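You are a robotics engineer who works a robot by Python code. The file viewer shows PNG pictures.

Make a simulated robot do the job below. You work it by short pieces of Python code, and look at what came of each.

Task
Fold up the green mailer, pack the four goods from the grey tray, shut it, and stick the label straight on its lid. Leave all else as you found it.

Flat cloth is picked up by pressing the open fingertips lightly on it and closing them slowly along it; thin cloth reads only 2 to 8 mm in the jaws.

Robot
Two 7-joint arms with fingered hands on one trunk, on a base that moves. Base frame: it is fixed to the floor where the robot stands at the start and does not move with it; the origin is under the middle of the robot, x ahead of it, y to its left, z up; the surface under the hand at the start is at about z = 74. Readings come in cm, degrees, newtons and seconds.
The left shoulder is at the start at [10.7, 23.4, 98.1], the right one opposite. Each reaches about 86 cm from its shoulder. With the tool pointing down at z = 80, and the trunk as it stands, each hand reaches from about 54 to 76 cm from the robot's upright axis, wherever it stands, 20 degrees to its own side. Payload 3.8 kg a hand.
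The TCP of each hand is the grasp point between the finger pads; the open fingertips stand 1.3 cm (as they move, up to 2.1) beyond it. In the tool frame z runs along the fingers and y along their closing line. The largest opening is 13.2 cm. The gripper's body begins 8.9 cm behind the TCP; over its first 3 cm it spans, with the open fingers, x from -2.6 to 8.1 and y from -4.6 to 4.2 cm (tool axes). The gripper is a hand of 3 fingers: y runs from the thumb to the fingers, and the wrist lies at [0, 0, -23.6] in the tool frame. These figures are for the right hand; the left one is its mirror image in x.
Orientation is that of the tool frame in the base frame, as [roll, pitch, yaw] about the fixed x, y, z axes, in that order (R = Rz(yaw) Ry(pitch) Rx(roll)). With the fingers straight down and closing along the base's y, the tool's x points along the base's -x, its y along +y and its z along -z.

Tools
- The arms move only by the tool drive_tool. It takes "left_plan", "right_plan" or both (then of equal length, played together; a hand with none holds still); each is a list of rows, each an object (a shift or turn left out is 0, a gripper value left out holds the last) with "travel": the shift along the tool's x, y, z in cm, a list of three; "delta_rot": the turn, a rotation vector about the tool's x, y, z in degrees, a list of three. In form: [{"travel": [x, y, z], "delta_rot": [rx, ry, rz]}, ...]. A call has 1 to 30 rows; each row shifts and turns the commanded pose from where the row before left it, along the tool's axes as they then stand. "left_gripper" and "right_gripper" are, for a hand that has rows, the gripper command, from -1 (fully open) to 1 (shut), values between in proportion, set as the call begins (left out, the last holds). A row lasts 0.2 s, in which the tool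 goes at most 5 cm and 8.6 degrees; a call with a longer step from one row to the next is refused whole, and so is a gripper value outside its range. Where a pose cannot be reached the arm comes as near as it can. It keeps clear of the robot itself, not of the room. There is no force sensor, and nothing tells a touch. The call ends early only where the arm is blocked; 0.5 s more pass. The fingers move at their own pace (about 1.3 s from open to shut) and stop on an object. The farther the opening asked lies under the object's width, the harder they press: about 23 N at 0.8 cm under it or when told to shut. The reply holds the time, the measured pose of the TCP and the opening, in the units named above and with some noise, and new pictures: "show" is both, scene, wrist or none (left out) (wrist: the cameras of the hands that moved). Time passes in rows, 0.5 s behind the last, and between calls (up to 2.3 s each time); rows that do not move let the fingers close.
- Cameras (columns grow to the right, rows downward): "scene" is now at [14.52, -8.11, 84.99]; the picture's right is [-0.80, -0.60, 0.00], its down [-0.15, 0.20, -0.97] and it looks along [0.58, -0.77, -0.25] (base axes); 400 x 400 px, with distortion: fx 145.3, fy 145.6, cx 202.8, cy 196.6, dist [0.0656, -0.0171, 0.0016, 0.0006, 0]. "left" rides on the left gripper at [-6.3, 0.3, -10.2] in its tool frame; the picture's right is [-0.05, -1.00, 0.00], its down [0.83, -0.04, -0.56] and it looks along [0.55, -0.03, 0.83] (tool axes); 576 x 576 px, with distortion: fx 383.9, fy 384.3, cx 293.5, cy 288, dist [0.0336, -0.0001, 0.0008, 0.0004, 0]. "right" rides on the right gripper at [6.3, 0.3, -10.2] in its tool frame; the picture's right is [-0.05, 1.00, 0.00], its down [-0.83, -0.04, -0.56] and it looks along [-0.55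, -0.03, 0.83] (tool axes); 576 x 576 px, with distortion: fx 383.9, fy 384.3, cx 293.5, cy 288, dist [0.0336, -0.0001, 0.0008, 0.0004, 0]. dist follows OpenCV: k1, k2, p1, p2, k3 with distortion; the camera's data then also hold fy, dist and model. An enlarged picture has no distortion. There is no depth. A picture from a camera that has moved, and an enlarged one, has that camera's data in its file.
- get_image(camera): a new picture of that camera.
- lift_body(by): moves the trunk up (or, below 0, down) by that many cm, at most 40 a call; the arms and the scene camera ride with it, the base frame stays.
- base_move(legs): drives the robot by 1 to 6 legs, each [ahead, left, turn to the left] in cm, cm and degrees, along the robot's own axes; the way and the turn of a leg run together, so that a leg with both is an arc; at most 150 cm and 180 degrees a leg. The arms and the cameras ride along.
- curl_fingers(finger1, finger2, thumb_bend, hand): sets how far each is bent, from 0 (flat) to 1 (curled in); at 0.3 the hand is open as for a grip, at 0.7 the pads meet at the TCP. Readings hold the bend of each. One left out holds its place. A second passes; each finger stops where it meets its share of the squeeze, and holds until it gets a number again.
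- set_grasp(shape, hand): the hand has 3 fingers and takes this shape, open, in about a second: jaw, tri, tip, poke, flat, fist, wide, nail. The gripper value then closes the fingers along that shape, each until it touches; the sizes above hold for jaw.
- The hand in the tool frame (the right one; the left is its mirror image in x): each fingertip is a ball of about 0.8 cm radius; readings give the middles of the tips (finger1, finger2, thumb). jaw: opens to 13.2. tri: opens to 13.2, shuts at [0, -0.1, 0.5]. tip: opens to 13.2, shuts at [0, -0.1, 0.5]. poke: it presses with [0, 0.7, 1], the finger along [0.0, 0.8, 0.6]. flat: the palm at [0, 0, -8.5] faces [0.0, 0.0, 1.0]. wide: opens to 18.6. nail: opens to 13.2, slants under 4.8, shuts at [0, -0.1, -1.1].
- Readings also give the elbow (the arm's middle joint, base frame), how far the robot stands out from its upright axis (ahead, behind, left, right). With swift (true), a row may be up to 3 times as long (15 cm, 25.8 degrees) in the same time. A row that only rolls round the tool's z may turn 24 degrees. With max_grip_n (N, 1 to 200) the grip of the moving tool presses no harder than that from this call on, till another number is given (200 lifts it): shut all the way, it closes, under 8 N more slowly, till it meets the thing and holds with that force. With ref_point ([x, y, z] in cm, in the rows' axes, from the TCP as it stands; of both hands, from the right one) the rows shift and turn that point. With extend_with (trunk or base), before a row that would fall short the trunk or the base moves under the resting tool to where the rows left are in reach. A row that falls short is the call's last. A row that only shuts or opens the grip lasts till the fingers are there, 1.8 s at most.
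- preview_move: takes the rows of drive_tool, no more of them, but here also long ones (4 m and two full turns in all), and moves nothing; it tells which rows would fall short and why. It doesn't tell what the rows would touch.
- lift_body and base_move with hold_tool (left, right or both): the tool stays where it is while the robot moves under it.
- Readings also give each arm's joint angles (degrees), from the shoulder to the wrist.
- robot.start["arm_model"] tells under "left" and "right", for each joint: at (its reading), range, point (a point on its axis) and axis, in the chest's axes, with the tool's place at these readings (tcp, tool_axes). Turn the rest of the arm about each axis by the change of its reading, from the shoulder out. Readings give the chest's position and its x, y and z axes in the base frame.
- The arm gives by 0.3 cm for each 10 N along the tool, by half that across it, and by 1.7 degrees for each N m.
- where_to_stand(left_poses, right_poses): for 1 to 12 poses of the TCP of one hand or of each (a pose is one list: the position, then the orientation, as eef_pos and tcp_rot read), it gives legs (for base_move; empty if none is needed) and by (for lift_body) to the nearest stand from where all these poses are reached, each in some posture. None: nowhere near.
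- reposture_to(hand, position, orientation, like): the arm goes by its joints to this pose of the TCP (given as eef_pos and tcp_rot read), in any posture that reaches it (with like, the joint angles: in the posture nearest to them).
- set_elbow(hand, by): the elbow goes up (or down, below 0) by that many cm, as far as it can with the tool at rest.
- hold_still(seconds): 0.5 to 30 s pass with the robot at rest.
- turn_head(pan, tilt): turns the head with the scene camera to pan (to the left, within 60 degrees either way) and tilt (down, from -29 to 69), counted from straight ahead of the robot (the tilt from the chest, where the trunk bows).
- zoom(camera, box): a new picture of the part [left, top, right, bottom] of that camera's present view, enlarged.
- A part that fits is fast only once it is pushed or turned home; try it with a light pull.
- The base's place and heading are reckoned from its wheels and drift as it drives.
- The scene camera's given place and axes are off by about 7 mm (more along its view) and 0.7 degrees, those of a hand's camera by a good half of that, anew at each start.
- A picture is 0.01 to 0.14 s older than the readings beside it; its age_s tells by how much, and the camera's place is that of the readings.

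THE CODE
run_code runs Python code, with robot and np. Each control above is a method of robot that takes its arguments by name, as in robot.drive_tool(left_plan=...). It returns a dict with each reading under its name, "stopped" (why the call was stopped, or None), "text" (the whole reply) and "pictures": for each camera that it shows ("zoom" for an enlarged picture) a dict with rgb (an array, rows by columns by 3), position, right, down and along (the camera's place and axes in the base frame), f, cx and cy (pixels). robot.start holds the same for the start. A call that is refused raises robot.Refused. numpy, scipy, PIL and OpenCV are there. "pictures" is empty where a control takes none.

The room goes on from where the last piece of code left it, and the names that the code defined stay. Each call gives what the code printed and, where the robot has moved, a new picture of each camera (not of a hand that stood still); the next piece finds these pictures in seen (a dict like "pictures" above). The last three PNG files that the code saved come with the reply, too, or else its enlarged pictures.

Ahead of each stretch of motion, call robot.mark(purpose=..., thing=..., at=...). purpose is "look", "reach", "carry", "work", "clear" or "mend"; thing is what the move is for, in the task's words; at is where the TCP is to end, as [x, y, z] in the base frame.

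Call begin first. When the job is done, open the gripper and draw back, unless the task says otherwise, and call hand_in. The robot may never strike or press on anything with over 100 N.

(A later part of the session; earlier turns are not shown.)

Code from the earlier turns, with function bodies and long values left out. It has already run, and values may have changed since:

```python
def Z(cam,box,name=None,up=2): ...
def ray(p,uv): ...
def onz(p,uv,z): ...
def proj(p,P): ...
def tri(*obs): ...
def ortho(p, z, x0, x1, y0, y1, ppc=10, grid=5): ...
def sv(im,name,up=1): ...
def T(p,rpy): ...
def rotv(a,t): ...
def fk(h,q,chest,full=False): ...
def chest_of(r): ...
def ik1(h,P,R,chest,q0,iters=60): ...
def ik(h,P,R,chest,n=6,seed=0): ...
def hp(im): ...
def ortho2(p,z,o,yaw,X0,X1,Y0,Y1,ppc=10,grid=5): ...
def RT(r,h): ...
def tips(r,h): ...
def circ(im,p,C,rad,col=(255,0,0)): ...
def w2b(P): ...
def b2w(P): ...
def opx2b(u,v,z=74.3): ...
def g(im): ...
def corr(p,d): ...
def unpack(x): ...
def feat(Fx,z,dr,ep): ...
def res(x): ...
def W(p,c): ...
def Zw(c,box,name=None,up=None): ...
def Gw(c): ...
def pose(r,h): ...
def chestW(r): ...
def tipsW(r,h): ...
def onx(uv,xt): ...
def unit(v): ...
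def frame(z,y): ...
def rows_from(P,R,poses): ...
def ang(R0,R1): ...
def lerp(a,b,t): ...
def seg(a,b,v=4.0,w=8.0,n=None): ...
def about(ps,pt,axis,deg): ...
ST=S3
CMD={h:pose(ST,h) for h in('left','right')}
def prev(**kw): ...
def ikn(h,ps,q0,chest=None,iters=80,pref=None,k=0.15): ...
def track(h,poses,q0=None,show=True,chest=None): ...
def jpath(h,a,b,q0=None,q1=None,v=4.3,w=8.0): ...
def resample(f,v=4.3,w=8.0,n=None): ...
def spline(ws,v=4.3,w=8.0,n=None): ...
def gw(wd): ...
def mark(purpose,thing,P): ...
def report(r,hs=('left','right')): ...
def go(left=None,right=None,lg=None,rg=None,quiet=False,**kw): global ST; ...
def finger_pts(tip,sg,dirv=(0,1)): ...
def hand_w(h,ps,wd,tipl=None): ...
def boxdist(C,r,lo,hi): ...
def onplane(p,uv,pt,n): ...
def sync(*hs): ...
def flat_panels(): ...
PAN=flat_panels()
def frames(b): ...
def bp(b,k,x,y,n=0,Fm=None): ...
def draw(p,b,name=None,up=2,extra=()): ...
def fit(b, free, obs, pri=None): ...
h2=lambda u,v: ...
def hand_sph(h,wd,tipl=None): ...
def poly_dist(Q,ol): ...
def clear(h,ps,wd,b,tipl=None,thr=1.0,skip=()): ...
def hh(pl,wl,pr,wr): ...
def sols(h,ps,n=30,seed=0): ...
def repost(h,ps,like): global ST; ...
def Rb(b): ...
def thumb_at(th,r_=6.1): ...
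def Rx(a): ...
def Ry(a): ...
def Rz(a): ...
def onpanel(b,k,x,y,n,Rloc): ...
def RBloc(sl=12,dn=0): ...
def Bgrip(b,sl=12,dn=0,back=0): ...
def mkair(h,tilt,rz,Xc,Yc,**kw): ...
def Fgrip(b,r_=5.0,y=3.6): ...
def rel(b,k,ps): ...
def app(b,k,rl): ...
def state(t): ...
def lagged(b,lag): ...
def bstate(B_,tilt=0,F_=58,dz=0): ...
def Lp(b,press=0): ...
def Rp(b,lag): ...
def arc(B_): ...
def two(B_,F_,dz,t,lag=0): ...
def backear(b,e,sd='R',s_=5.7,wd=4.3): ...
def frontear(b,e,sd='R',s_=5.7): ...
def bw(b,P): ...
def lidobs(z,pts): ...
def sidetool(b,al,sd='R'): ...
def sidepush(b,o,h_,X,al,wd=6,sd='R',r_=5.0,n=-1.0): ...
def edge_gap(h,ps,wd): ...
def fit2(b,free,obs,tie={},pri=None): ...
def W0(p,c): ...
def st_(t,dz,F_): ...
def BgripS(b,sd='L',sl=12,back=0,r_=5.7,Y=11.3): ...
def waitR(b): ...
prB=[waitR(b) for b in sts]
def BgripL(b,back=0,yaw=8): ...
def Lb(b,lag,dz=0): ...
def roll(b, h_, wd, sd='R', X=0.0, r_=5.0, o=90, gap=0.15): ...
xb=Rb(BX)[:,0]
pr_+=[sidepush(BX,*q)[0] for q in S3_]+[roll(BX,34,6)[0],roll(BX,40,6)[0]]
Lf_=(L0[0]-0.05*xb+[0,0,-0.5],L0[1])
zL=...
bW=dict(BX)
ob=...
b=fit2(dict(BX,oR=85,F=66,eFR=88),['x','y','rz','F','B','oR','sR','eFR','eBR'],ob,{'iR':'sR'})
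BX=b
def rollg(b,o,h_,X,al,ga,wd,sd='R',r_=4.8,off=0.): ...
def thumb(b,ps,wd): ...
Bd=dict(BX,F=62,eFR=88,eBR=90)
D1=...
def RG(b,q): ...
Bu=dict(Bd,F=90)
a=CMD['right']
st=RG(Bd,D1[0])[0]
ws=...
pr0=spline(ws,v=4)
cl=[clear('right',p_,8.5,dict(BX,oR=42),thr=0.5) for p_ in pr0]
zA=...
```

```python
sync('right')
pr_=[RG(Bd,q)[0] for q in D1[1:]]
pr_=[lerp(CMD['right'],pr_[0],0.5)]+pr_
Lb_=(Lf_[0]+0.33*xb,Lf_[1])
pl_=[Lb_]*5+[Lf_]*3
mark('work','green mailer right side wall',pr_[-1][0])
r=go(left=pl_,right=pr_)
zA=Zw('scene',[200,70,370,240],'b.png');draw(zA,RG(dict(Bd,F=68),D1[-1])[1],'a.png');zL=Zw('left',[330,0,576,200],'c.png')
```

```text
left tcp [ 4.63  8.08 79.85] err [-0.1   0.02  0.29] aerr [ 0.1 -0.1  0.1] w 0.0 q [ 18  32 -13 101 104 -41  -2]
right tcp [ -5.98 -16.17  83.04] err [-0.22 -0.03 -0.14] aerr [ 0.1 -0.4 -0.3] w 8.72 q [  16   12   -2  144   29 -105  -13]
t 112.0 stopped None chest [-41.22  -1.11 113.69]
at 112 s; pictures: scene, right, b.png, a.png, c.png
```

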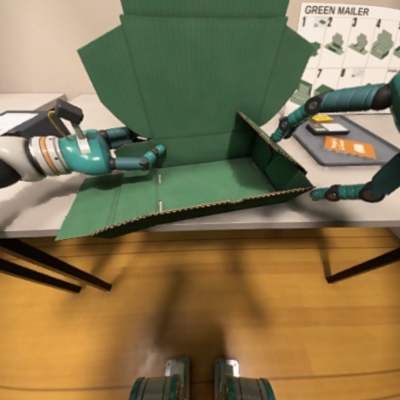

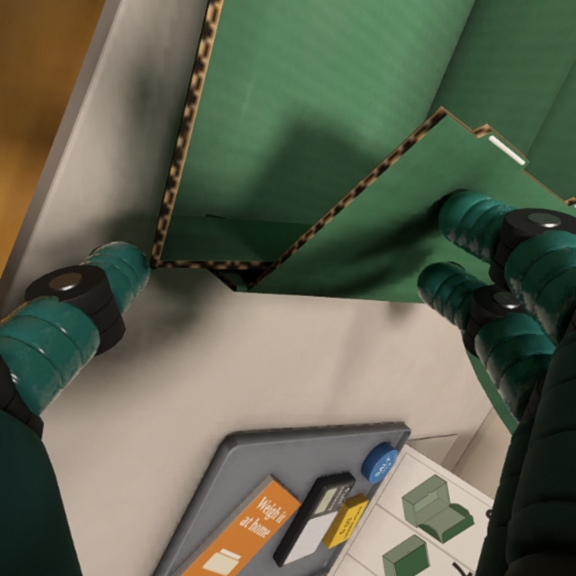

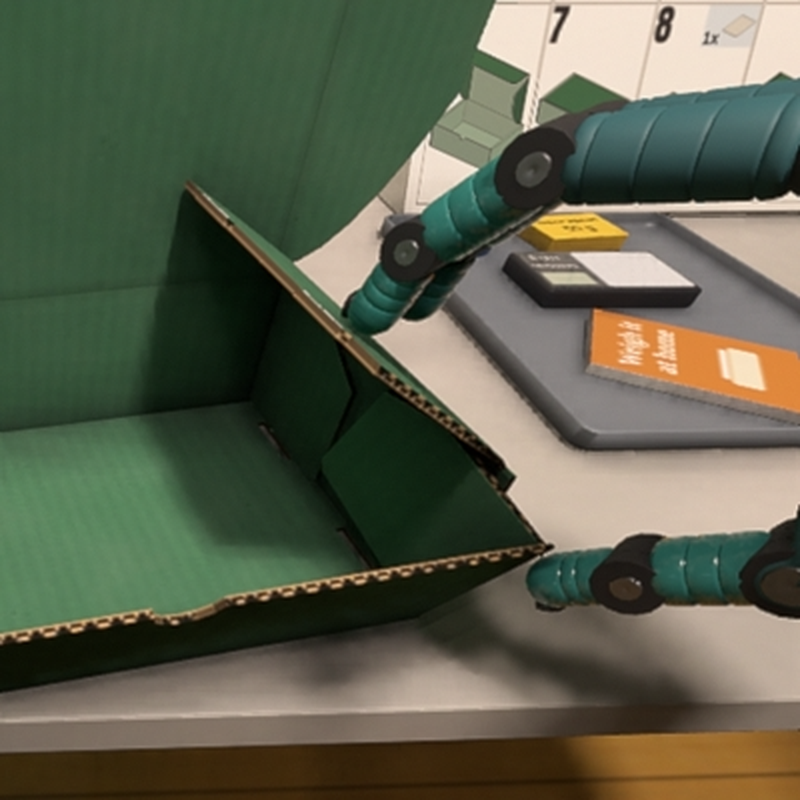

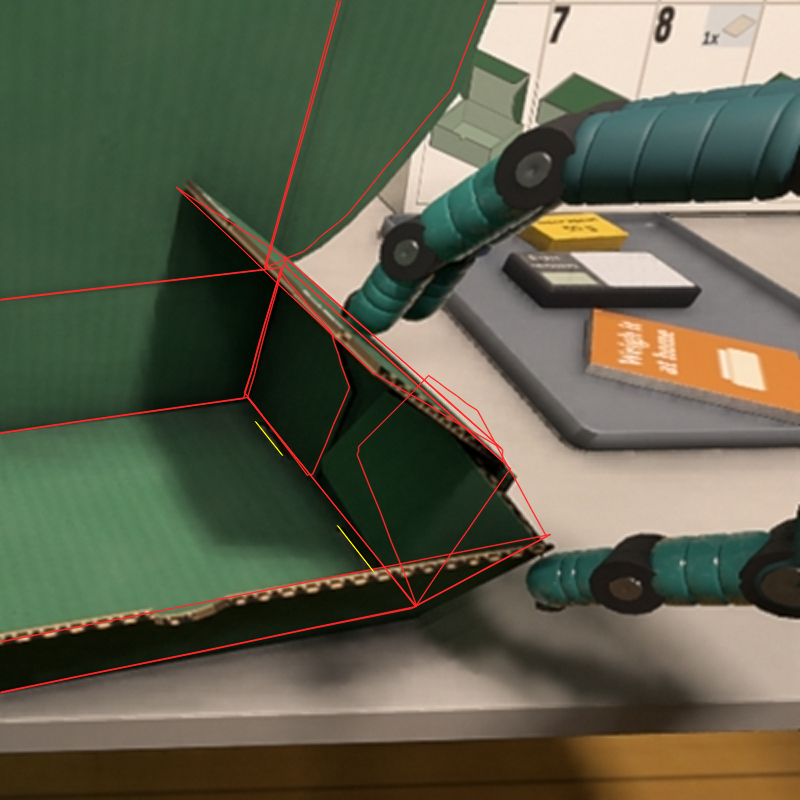

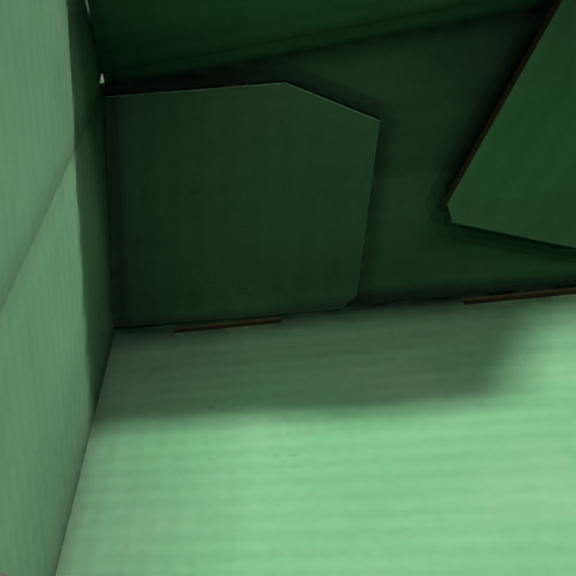

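```python
pr=W(seen['right'],'right')
ob=[(zA,h2(378,370),'iR',-7.35,-27.45),(zA,h2(190,185),'iR',7.35,-27.45),(zA,h2(512,485),'oR',-8.05,-19.65),(zA,h2(549,548),'F',-15.25,-12.05),(zA,h2(229,600),'F',-15.25,-1.05),(zA,h2(418,617),'base',-7.95,-12.2),(zA,h2(322,467),'eFR',-8.6,-19.5),(zA,h2(354,392),'eBR',13.5,-19.5),(zA,h2(262,425),'base',5.7,-11.7,.14),(zL,[379,121],'eBR',13.5,-19.5),(zL,[447,207],'eFR',-8.6,-19.5),(zL,[176,330],'base',5.7,-11.7,.14),(zL,[464,301],'base',-2.7,-11.7,.14),(zL,[104,85],'B',15.3,-12.05),(pr,[155,265],'F',-15.25,-12.05),(pr,[441,108],'iR',-7.35,-27.45),(pr,[235,290],'oR',-8.05,-19.65)]
b=fit2(RG(dict(Bd,F=68),D1[-1])[1],['x','y','rz','F','B','oR','sR','eFR','eBR'],ob,{'iR':'sR'});BX=b
print('thumb',rel(b,'base',(tipsW(ST,'right')[2],np.eye(3)))[0],[rel(b,'iR',(t_,np.eye(3)))[0] for t_ in tipsW(ST,'right')[:2]])
Bu=dict(BX,F=90,eFR=90)
for q in [(90,30,-4.3,52,66,8.5),(90,30,-4.3,47,62,7.2),(90,31,-4.3,44,60,6.2),(90,38,-4.3,48,56,6.2),(90,45,-4.3,52,52,6.2),(90,52,-4.3,56,48,6.2)]:
    ps,bb=RG(Bu,q);print(q,'th',thumb(Bu,ps,q[5]),clear('right',ps,q[5],bb,thr=0.9),np.round(ikn('right',ps,ST['right_joint angles'])[0]))
```

```text
{'x': -0.6, 'y': -4.1, 'rz': 11.7, 'F': 68.4, 'B': 91.6, 'oR': 90.2, 'sR': 29.0, 'eFR': 104.2, 'eBR': 91.0} res [0.14 0.07 0.11 0.13 0.21 0.16 0.04 0.18 0.1  0.12 0.09 0.09 0.08 0.11 0.14 0.18 0.14]
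thumb [-11.27 -12.58   5.49] [array([ -4.29, -25.96,  -0.83]), array([ -3.29, -23.94,  -1.81])]
(90, 30, -4.3, 52, 66, 8.5) th [-11.66 -11.84   5.35] {'iR': (-0.0, 'f1dist-')} [ 20.  44. -20. 144.  34. -84.  20.]
(90, 30, -4.3, 47, 62, 7.2) th [-10.07 -11.62   5.55] {'iR': (-0.0, 'f1dist-')} [ 13.  33. -11. 144.  35. -82.   3.]
(90, 31, -4.3, 44, 60, 6.2) th [ -9.07 -11.16   5.77] {'F': (0.1, 'thdist-'), 'eFR': (0.5, 'thdist+'), 'oR': (0.6, 'thdist+'), 'iR': (-0.0, 'f1dist-')} [ 10.  26.  -6. 144.  37. -82.  -7.]
(90, 38, -4.3, 48, 56, 6.2) th [ -9.18 -10.82   4.91] {'F': (0.2, 'thdist-'), 'eFR': (0.8, 'thdist+'), 'iR': (-0.0, 'f1dist-')} [ 15.  33. -11. 141.  40. -82.  -3.]
(90, 45, -4.3, 52, 52, 6.2) th [ -9.22 -10.88   3.92] {'F': (0.3, 'thdist-'), 'eFR': (0.8, 'thdist+'), 'iR': (0.0, 'f1dist-')} [ 19.  38. -15. 139.  43. -82.  -2.]
(90, 52, -4.3, 56, 48, 6.2) th [ -9.18 -11.24   3.33] {'F': (0.2, 'thdist-'), 'eFR': (0.6, 'thdist+'), 'oR': (0.7, 'thdist+'), 'iR': (0.0, 'f2dist-')} [ 24.  43. -19. 136.  47. -82.  -1.]
at 112 s; pictures: none, as the robot has not moved
```

```python
sync('right')
q1_=(90,30,-4.4,52,64,8.6,4.6);q2_=(90,31,-4.3,44,58,6.2,4.6)
pA=[RG(Bu,q1_)[0]];pB=seg(pA[0],RG(Bu,q2_)[0],n=4)
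pC=[RG(Bu,q)[0] for q in[(90,38,-4.3,48,56,6.2,4.6),(90,45,-4.3,52,52,6.2,4.7),(90,51,-4.3,56,49,6.2,4.8)]]
print(thumb(Bu,pA[0],8.6),thumb(Bu,pB[-1],6.2))
rr=prev(right=pA+pB+pC)
if not any('short' in k for k in rr):
    mark('work','green mailer front wall and right side wall',pC[-1][0])
    go(right=pA)
    r=go(right=pB,rg=gw(6.2))
    zA=Zw('scene',[200,70,370,240]);draw(zA,RG(Bu,q2_)[1],'a.png');zL=Zw('left',[330,0,576,200],'c.png')
```

```text
[-11.71 -12.3    5.18] [ -8.97 -11.49   5.67]
right hand would fall short: row 1 (row 1: joint 4 at its end (1 is at the shoulder); short by 0.5 cm and 2.0 degrees; another posture of the arm reaches the last pose; with extend_with the robot looks for a place from which the rows are in reach)
right fingertips at the last pose, as now bent (base frame): [[35.2, -52.8, 82.8], [36.6, -54.8, 82.5], [29.1, -59.2, 77.1]]
at 112 s; pictures: scene
```

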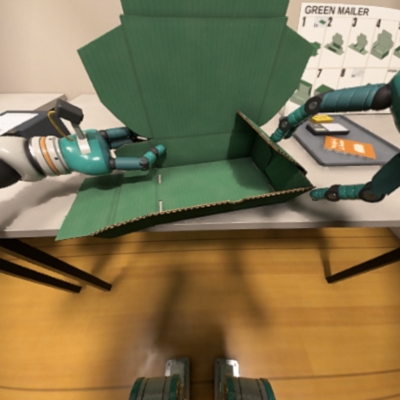

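```python
sh=fk('right',ST['right_joint angles'],chestW(ST),True)[2]
def wd_(ps): return round(float(np.linalg.norm(ps[0]-23.6*ps[1][:,2]-sh[1])),1)
print('now',wd_(CMD['right']))
for q in [(90,30,-4.4,52,64,8.6,4.6),(90,31,-4.2,56,64,8.6,5.2),(90,33,-4.1,57,63,8.6,5.3),(90,34,-4.0,55,63,8.6,5.2),(90,36,-4.0,56,62,8.6,5.2),(90,31,-4.3,44,58,6.2,4.6),(90,35,-4.3,47,57,6.2,5.0)]:
    ps=RG(Bu,q)[0];print(q,thumb(Bu,ps,q[5]),wd_(ps),clear('right',ps,q[5],RG(dict(BX),q)[1],thr=0.7))
```

```text
now 24.7
(90, 30, -4.4, 52, 64, 8.6, 4.6) [-11.71 -12.3    5.18] 24.0 {'F': (0.6, 'thdist-'), 'iR': (-0.0, 'f1dist-')}
(90, 31, -4.2, 56, 64, 8.6, 5.2) [-11.89 -11.81   5.9 ] 24.3 {'F': (0.5, 'thdist-'), 'eFR': (0.6, 'thdist+'), 'iR': (-0.0, 'f1dist-')}
(90, 33, -4.1, 57, 63, 8.6, 5.3) [-11.81 -11.6    5.73] 24.7 {'F': (0.4, 'thdist-'), 'eFR': (0.6, 'thdist+'), 'iR': (-0.0, 'f1dist-')}
(90, 34, -4.0, 55, 63, 8.6, 5.2) [-11.53 -11.46   5.21] 24.7 {'F': (0.4, 'thdist-'), 'eFR': (0.6, 'thdist+'), 'iR': (-0.0, 'f1dist-')}
(90, 36, -4.0, 56, 62, 8.6, 5.2) [-11.55 -11.38   4.96] 25.1 {'F': (0.5, 'thdist-'), 'iR': (-0.0, 'f1dist-')}
(90, 31, -4.3, 44, 58, 6.2, 4.6) [ -8.97 -11.49   5.67] 25.5 {'F': (-0.6, 'thdist+'), 'eFR': (-0.8, 'thdist-'), 'oR': (0.3, 'thdist+'), 'iR': (-0.0, 'f1dist-')}
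(90, 35, -4.3, 47, 57, 6.2, 5.0) [ -9.16 -10.83   5.44] 25.7 {'F': (-0.8, 'thmid-'), 'eFR': (-0.7, 'thmid+'), 'iR': (-0.0, 'f1dist-')}
at 112 s; pictures: none, as the robot has not moved
```

```python
q1_=(90,34,-4.0,56,62.5,8.6,5.25);q2_=(90,35,-4.1,47,57,6.2,5.0)
pA=[RG(Bu,q1_)[0]];pB=seg(pA[0],RG(Bu,q2_)[0],n=4)
pC=[RG(Bu,q)[0] for q in[(90,41,-4.1,50,54,6.2,5.0),(90,47,-4.1,53,51,6.2,5.0),(90,52,-4.1,56,49,6.2,5.0)]]
print(thumb(Bu,pA[0],8.6),thumb(Bu,pB[-1],6.2),thumb(Bu,pC[-1],6.2))
rr=prev(right=pA+pB+pC)
if not any('short' in k for k in rr):
    mark('work','green mailer front wall and right side wall',pC[-1][0])
    go(right=pA)
    r=go(right=pB,rg=gw(6.2));report(r,['left'])
    zA=Zw('scene',[200,70,370,240]);draw(zA,RG(Bu,q2_)[1],'a.png');zL=Zw('left',[330,0,576,200],'c.png')
```

```text
[-11.59 -11.52   5.37] [ -8.96 -10.83   5.44] [ -9.06 -10.96   3.28]
every row is in reach
right fingertips at the last pose, as now bent (base frame): [[35.4, -52.6, 82.6], [36.8, -54.6, 82.4], [29.3, -59.0, 76.9]]
right tcp [ -6.16 -15.41  82.87] err [ 0.23 -0.3   0.06] aerr [0.  0.1 0.2] w 8.55 q [  18   13   -5  144   27 -107  -10]
t 112.7 stopped None chest [-41.23  -1.11 113.73]
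right tcp [ -5.01 -14.77  83.  ] err [ 0.24 -0.15  0.34] aerr [-0.1  0.1  0.2] w 3.43 q [ 14  14  -1 142  36 -94 -18]
t 114.0 stopped None chest [-41.27  -1.1  113.73]
left tcp [ 4.66  8.14 79.84] err [-0.07  0.08  0.28] aerr [-0.  -0.   0.3] w 0.0 q [ 18  32 -13 101 104 -41  -2]
t 114.0 stopped None chest [-41.27  -1.1  113.73]
at 114 s; pictures: scene, right, a.png, c.png
```

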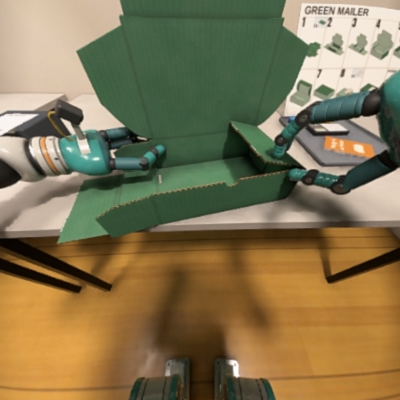

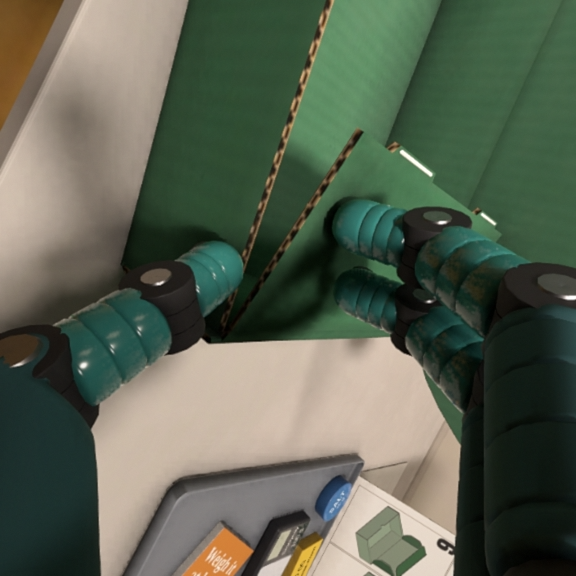

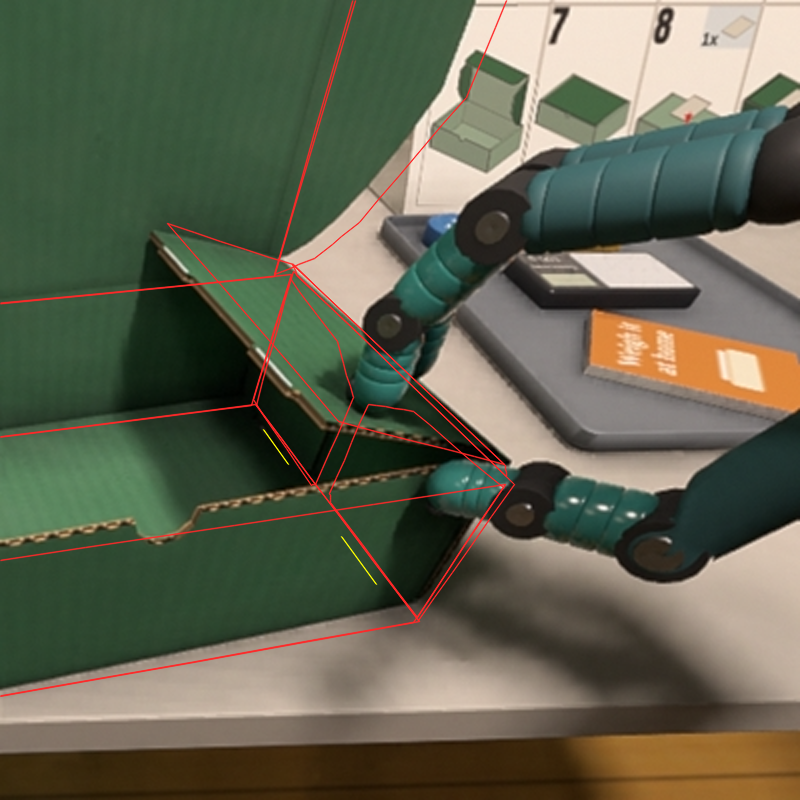

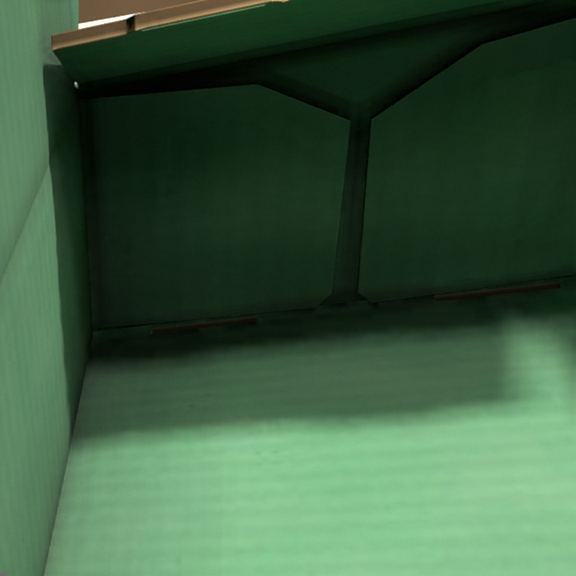

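```python
import inspect
ps=Zw('scene',(90,90,310,310),'s.png')
pr_=Gw('right');pl_=Gw('left')
draw(pr_,BX,'r.png');draw(pl_,BX,'l.png')
print(PAN)
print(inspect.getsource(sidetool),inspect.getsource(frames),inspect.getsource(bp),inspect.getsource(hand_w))
print(CMD['right'],pose(ST,'right'))
```

```text
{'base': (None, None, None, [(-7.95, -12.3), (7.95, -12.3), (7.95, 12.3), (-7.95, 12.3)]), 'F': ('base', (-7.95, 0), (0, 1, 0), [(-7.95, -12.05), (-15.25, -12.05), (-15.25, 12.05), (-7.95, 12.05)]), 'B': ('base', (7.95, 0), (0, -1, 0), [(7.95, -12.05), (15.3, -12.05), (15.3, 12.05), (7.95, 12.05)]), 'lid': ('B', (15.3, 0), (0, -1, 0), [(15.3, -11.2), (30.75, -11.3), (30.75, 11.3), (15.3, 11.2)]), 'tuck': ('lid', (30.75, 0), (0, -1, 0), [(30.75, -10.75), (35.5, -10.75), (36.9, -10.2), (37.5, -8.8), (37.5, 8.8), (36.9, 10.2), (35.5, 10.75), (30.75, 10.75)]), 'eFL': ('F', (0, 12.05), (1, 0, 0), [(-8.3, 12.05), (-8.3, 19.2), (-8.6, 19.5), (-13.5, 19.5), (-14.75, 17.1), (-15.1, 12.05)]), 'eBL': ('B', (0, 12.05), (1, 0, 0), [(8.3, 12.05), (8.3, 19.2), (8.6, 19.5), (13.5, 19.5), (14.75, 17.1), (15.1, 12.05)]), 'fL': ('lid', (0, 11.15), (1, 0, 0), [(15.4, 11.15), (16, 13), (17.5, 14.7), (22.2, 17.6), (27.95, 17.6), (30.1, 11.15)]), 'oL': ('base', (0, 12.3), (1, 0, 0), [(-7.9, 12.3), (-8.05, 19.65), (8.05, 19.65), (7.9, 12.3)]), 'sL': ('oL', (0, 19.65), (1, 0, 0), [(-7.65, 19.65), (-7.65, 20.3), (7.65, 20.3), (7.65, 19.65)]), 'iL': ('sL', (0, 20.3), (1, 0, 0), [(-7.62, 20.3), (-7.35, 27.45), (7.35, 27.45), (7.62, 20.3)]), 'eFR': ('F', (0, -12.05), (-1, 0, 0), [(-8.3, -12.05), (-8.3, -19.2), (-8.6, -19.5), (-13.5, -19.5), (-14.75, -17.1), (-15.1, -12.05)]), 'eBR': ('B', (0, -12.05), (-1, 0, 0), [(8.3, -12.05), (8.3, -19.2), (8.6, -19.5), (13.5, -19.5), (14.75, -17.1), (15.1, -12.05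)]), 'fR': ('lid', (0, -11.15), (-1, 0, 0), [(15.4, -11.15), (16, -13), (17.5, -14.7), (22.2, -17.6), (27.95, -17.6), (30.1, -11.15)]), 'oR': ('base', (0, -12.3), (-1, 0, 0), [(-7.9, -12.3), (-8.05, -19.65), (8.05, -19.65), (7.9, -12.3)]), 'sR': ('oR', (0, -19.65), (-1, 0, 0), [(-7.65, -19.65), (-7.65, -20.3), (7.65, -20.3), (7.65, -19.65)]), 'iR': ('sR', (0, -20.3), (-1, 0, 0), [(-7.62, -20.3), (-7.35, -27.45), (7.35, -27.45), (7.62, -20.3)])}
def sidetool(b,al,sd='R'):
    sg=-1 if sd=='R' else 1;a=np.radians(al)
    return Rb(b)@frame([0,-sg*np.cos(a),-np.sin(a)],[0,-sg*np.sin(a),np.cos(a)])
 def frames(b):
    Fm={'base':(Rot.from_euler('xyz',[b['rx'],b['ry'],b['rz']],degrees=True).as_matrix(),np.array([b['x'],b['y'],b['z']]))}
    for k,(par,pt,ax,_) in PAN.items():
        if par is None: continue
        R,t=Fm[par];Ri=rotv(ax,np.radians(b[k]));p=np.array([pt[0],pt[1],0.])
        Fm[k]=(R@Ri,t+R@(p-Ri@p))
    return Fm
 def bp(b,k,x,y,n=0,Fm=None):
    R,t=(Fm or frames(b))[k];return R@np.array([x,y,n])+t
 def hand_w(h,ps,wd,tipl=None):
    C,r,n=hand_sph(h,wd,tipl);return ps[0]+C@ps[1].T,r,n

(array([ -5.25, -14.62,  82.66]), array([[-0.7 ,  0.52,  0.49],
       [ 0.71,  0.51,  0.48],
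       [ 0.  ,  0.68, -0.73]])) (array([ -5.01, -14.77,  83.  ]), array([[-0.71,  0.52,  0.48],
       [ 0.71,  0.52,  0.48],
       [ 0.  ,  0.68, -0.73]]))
at 114 s; pictures: s.png, r.png, l.png
```

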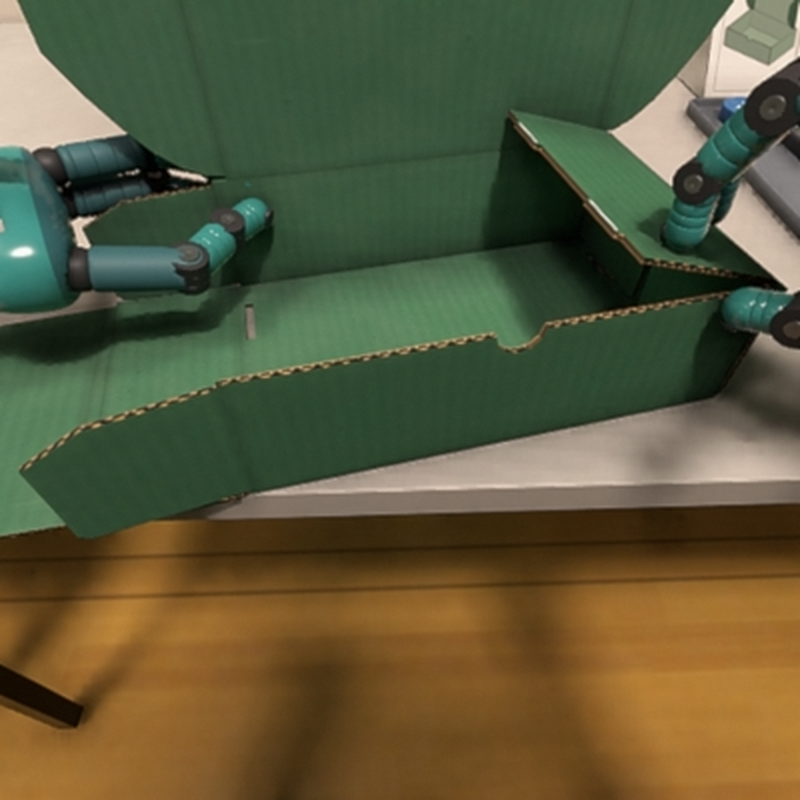

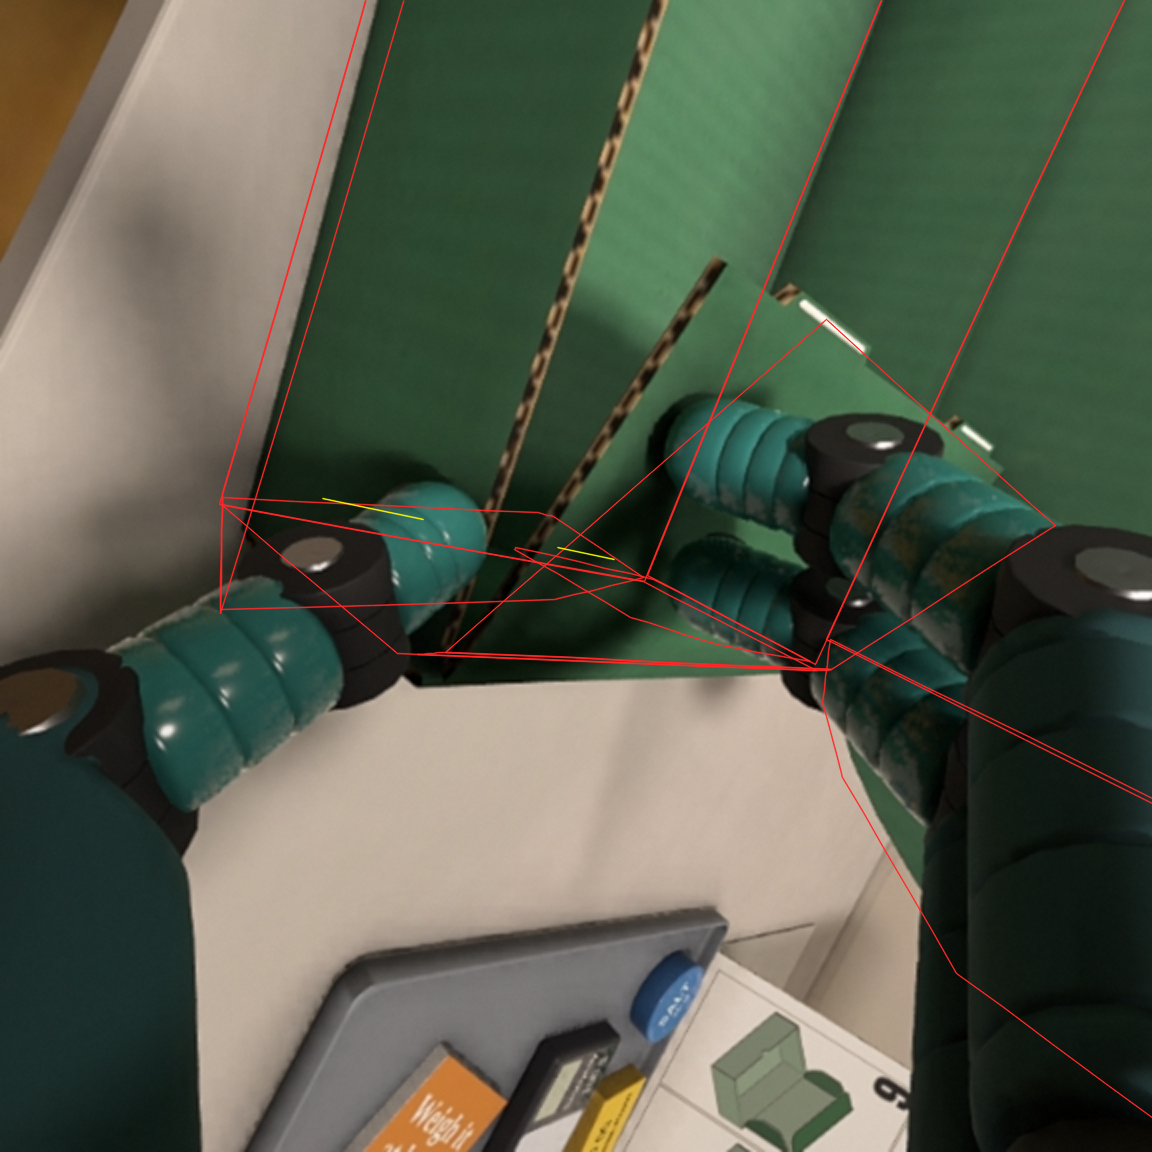

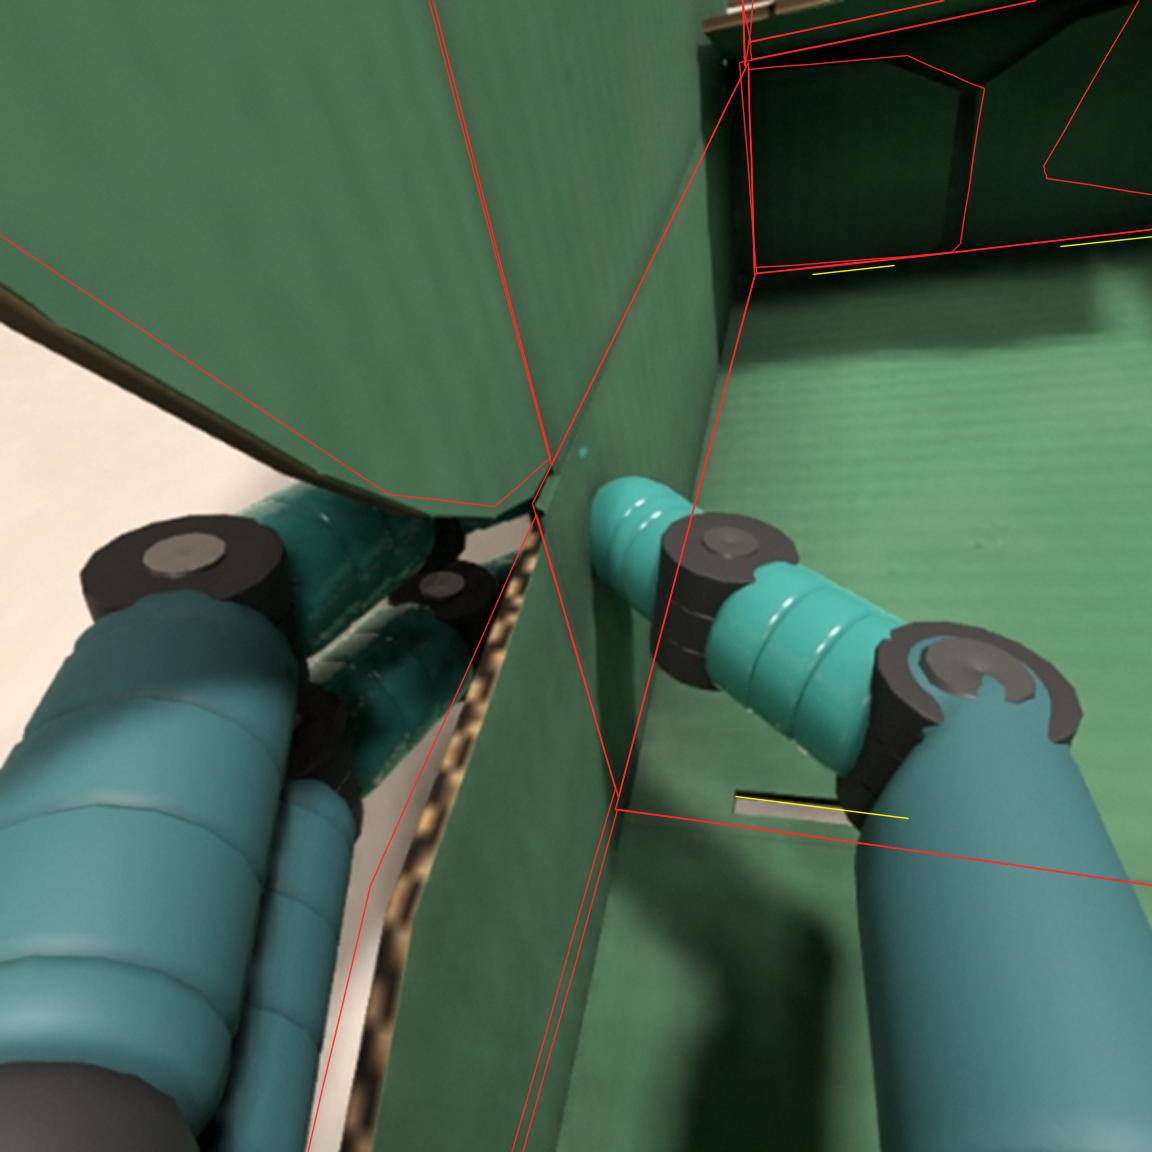

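```python
r=robot.get_image(camera='right');print([k for k in r],r['text'][:600])
obs=[(ps,h2(513,113),'iR',7.35,-27.45),(ps,h2(643,263),'iR',-7.35,-27.45),(ps,h2(783,284),'iR',-7.62,-20.3),
(pr_,h2(720,260),'iR',-7.35,-27.45),(ps,h2(218,384),'F',-15.25,12.05),(ps,h2(247,491),'F',-7.95,12.05),(ps,h2(714,398),'F',-7.95,-12.05),
(ps,h2(214,179),'B',15.3,11.6),(pl_,h2(735,802),'base',5.7,11.7),(ps,h2(249,304),'base',5.7,11.7),(ps,h2(251,339),'base',2.7,11.7),(ps,h2(519,336),'F',-15.25,0),(ps,h2(609,130),'iR',7.62,-20.3)]
b1=fit2(dict(BX,F=90,sR=38,iR=38),['x','y','rz','F','B','oR','sR'],obs,tie={'iR':'sR'})
b1['eFR']=90;b1['eBR']=90
draw(ps,b1,'s.png');draw(pr_,b1,'r.png');draw(pl_,b1,'l.png')
```

```text
['stopped', 'text', 'taken', 'pictures'] taken
{'x': -0.1, 'y': -4.0, 'rz': 13.2, 'F': 91.6, 'B': 89.4, 'oR': 89.2, 'sR': 38.3} res [0.1  0.05 0.29 0.13 0.22 0.33 0.34 0.31 0.12 0.26 0.06 0.09 0.19]
at 114 s; pictures: s.png, r.png, l.png
```

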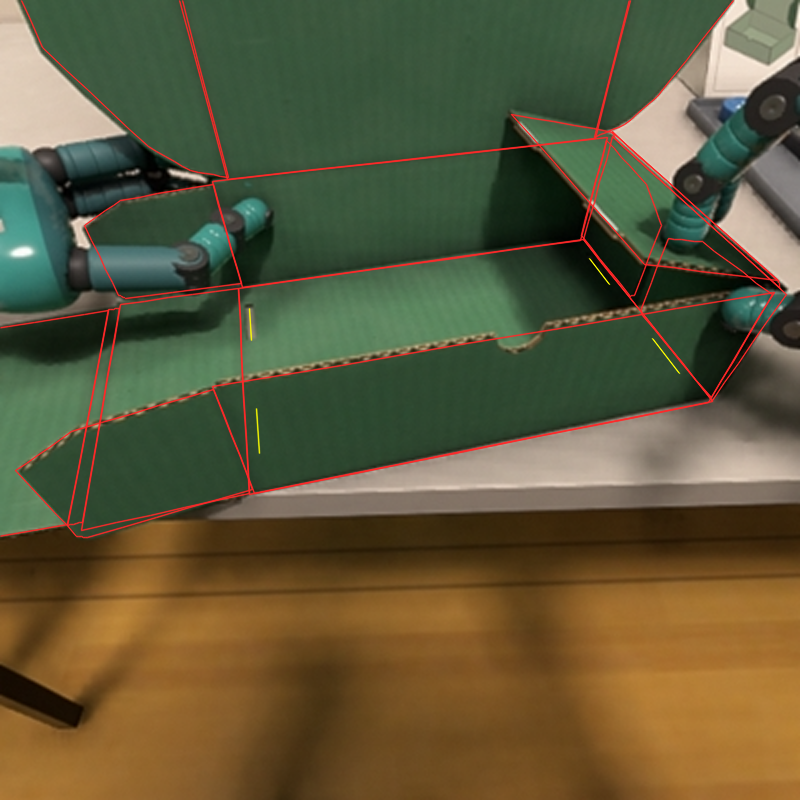

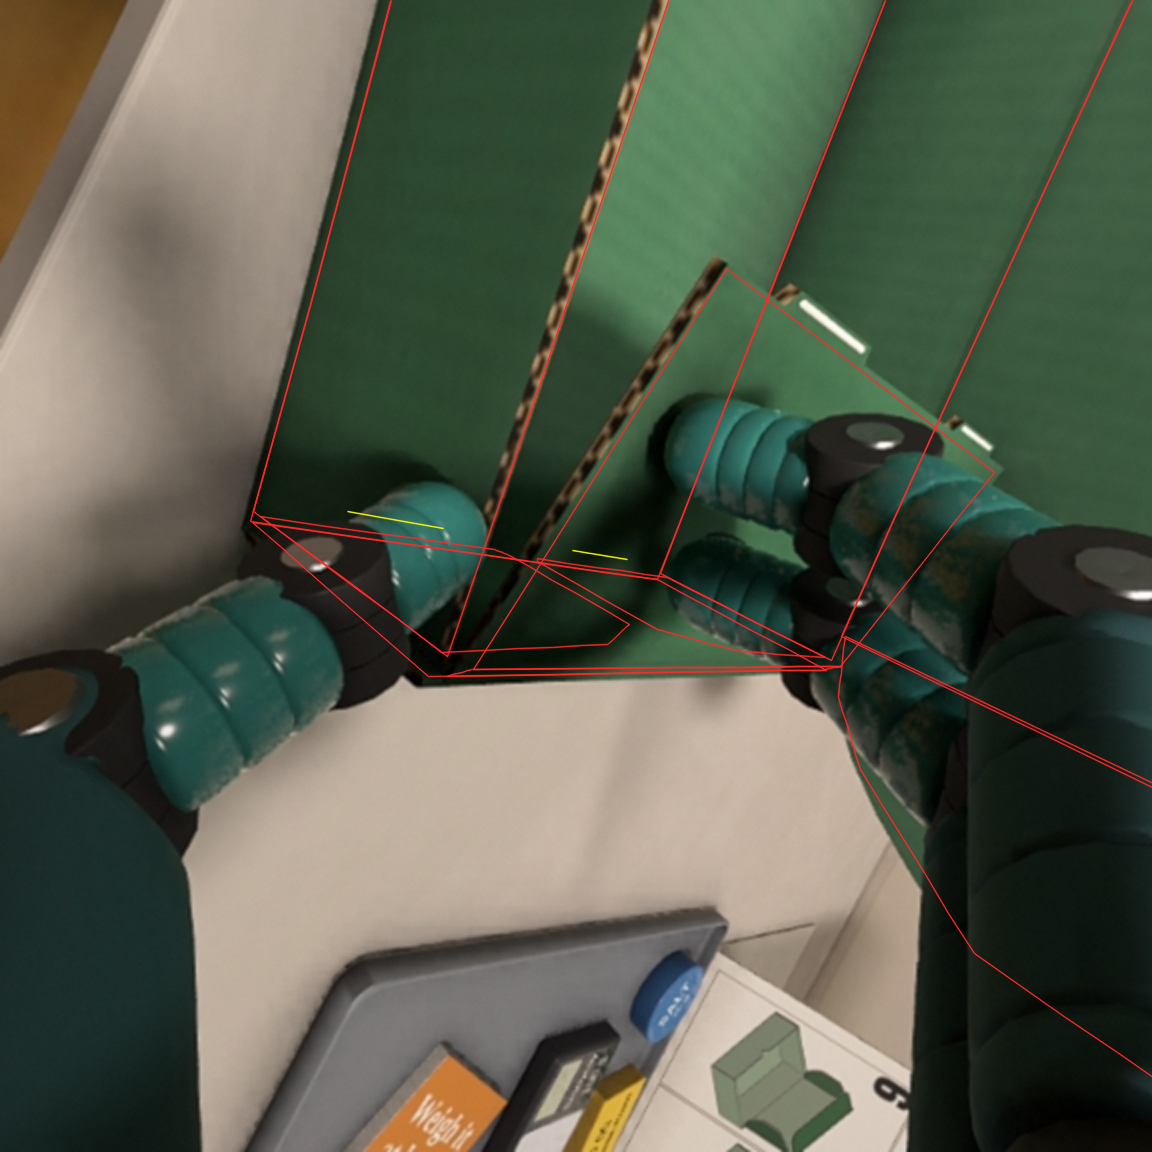

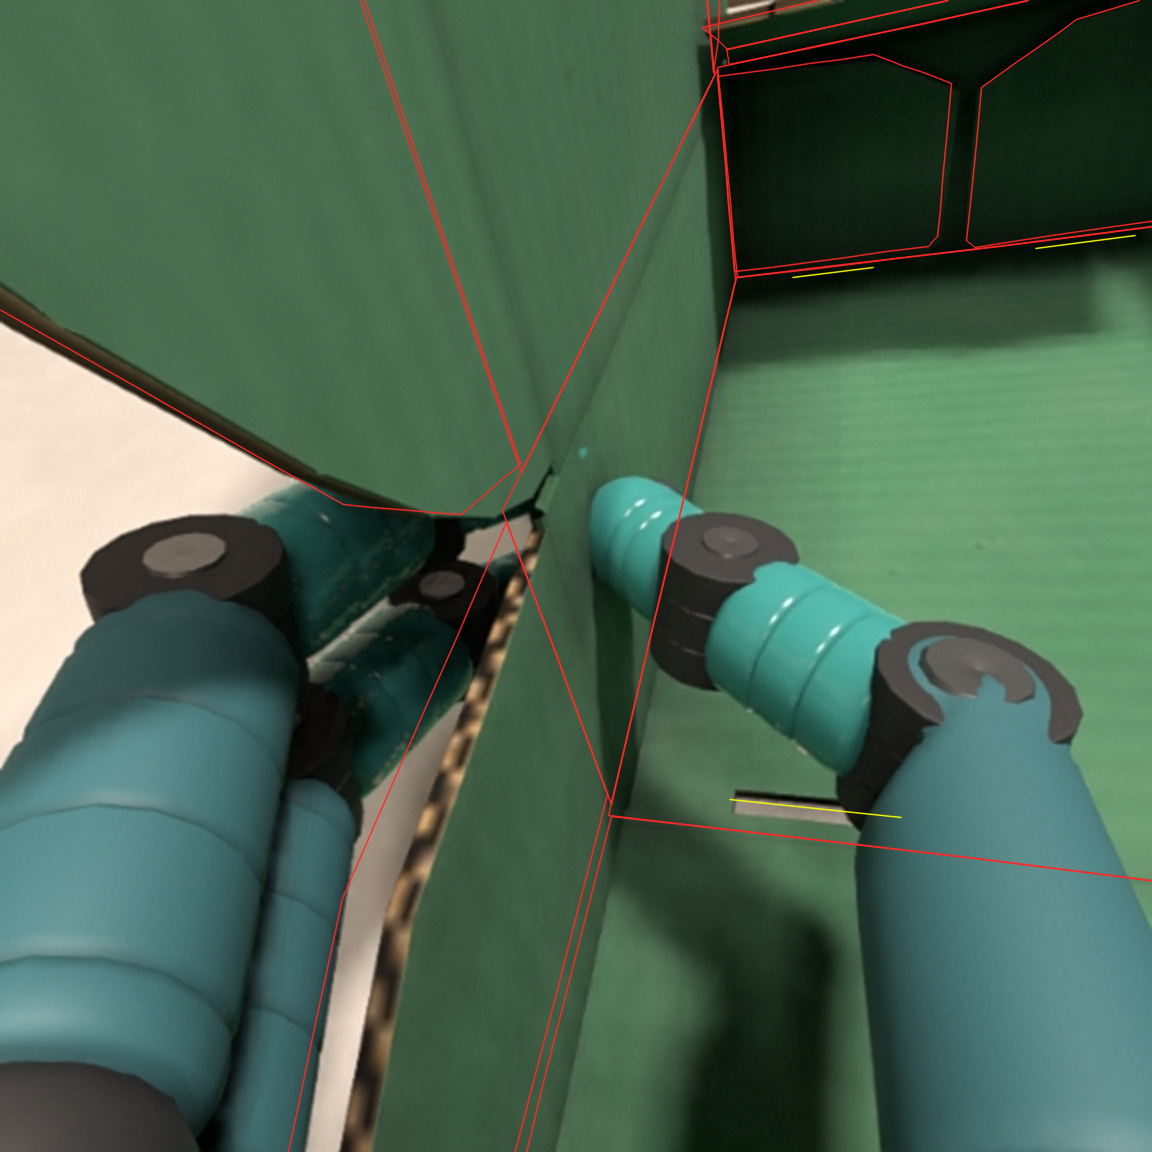

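```python
BX=b1
def tb(b,P): return np.array([rel(b,'base',(p,np.eye(3)))[0] for p in np.atleast_2d(P)])
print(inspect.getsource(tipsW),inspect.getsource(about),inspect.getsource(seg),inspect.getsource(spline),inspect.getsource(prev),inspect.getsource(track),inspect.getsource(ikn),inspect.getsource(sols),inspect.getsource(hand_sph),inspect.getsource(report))
T=tipsW(ST,'right');print(tb(BX,T))
print([rel(BX,'iR',(p,np.eye(3)))[0] for p in T])
print(rel(BX,'base',pose(ST,'right')),rel(BX,'base',CMD['right']))
```

```text
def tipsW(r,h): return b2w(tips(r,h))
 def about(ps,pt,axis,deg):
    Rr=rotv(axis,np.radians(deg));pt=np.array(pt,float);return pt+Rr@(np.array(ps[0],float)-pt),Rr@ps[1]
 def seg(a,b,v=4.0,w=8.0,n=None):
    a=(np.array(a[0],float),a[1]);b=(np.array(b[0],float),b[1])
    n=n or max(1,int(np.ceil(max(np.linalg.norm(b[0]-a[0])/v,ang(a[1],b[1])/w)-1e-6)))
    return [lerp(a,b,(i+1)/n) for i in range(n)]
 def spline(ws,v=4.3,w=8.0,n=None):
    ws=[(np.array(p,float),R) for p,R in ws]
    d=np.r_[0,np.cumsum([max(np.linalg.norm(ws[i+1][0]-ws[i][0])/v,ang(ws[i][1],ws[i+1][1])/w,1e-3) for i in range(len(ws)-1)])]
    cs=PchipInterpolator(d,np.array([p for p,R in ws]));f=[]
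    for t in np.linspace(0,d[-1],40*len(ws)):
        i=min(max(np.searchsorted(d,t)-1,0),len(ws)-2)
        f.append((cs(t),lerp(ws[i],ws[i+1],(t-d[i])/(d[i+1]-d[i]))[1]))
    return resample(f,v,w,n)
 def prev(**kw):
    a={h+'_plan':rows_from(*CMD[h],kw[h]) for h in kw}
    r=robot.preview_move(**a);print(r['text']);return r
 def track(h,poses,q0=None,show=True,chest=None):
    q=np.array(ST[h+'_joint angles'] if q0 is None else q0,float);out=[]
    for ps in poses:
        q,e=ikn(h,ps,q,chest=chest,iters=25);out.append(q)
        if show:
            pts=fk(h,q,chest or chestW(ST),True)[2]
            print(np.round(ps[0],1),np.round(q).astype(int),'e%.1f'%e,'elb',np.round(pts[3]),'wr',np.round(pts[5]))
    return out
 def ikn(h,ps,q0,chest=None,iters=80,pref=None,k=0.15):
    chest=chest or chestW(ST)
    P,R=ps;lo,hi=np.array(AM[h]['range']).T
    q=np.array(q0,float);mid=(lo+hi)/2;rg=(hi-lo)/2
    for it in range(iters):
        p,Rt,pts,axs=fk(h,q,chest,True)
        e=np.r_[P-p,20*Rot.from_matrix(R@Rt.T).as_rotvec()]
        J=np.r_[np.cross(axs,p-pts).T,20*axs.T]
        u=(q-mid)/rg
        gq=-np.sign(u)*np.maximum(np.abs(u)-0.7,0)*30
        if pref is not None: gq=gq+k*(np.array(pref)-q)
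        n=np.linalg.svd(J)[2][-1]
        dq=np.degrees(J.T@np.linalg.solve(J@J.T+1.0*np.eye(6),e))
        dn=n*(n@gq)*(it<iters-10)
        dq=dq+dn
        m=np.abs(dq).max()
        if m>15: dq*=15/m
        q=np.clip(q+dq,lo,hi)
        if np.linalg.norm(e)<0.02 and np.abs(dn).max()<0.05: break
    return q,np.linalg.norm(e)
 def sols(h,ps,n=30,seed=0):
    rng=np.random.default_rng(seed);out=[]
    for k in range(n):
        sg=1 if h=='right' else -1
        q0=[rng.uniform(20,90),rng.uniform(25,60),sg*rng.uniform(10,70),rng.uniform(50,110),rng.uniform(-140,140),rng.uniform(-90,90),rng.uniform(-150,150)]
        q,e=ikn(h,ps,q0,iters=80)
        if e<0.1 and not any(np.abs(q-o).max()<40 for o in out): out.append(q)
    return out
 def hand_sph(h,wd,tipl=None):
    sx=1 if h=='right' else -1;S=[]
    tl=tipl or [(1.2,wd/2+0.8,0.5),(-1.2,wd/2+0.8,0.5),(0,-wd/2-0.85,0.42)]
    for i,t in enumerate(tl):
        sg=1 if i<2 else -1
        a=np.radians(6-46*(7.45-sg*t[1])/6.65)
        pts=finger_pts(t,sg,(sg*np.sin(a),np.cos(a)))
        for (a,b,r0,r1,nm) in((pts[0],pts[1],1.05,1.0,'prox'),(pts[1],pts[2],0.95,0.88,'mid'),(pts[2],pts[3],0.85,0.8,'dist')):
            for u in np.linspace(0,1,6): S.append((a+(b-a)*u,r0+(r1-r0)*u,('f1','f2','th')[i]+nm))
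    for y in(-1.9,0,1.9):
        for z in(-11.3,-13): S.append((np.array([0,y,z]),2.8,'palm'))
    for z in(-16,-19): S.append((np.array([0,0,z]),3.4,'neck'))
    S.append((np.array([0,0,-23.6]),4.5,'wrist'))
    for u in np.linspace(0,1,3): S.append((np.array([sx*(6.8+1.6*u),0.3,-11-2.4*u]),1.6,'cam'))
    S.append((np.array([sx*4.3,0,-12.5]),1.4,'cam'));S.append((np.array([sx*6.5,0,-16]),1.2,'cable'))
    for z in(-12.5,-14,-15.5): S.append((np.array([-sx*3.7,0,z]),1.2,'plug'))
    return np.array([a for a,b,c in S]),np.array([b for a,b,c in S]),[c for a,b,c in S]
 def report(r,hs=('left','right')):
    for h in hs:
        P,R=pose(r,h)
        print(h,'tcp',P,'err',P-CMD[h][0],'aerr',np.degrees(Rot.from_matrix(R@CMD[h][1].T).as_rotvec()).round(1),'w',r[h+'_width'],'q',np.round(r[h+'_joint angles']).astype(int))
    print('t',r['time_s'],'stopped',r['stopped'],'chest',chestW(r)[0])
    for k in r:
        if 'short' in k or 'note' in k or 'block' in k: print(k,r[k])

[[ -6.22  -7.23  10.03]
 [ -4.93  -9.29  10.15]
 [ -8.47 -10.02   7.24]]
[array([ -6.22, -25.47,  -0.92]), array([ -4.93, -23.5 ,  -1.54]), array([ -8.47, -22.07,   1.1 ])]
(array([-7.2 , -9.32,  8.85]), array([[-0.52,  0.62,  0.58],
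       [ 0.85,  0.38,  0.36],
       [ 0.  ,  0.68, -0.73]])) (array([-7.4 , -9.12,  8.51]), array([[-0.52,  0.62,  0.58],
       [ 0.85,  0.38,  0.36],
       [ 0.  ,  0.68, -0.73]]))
at 114 s; pictures: none, as the robot has not moved
```

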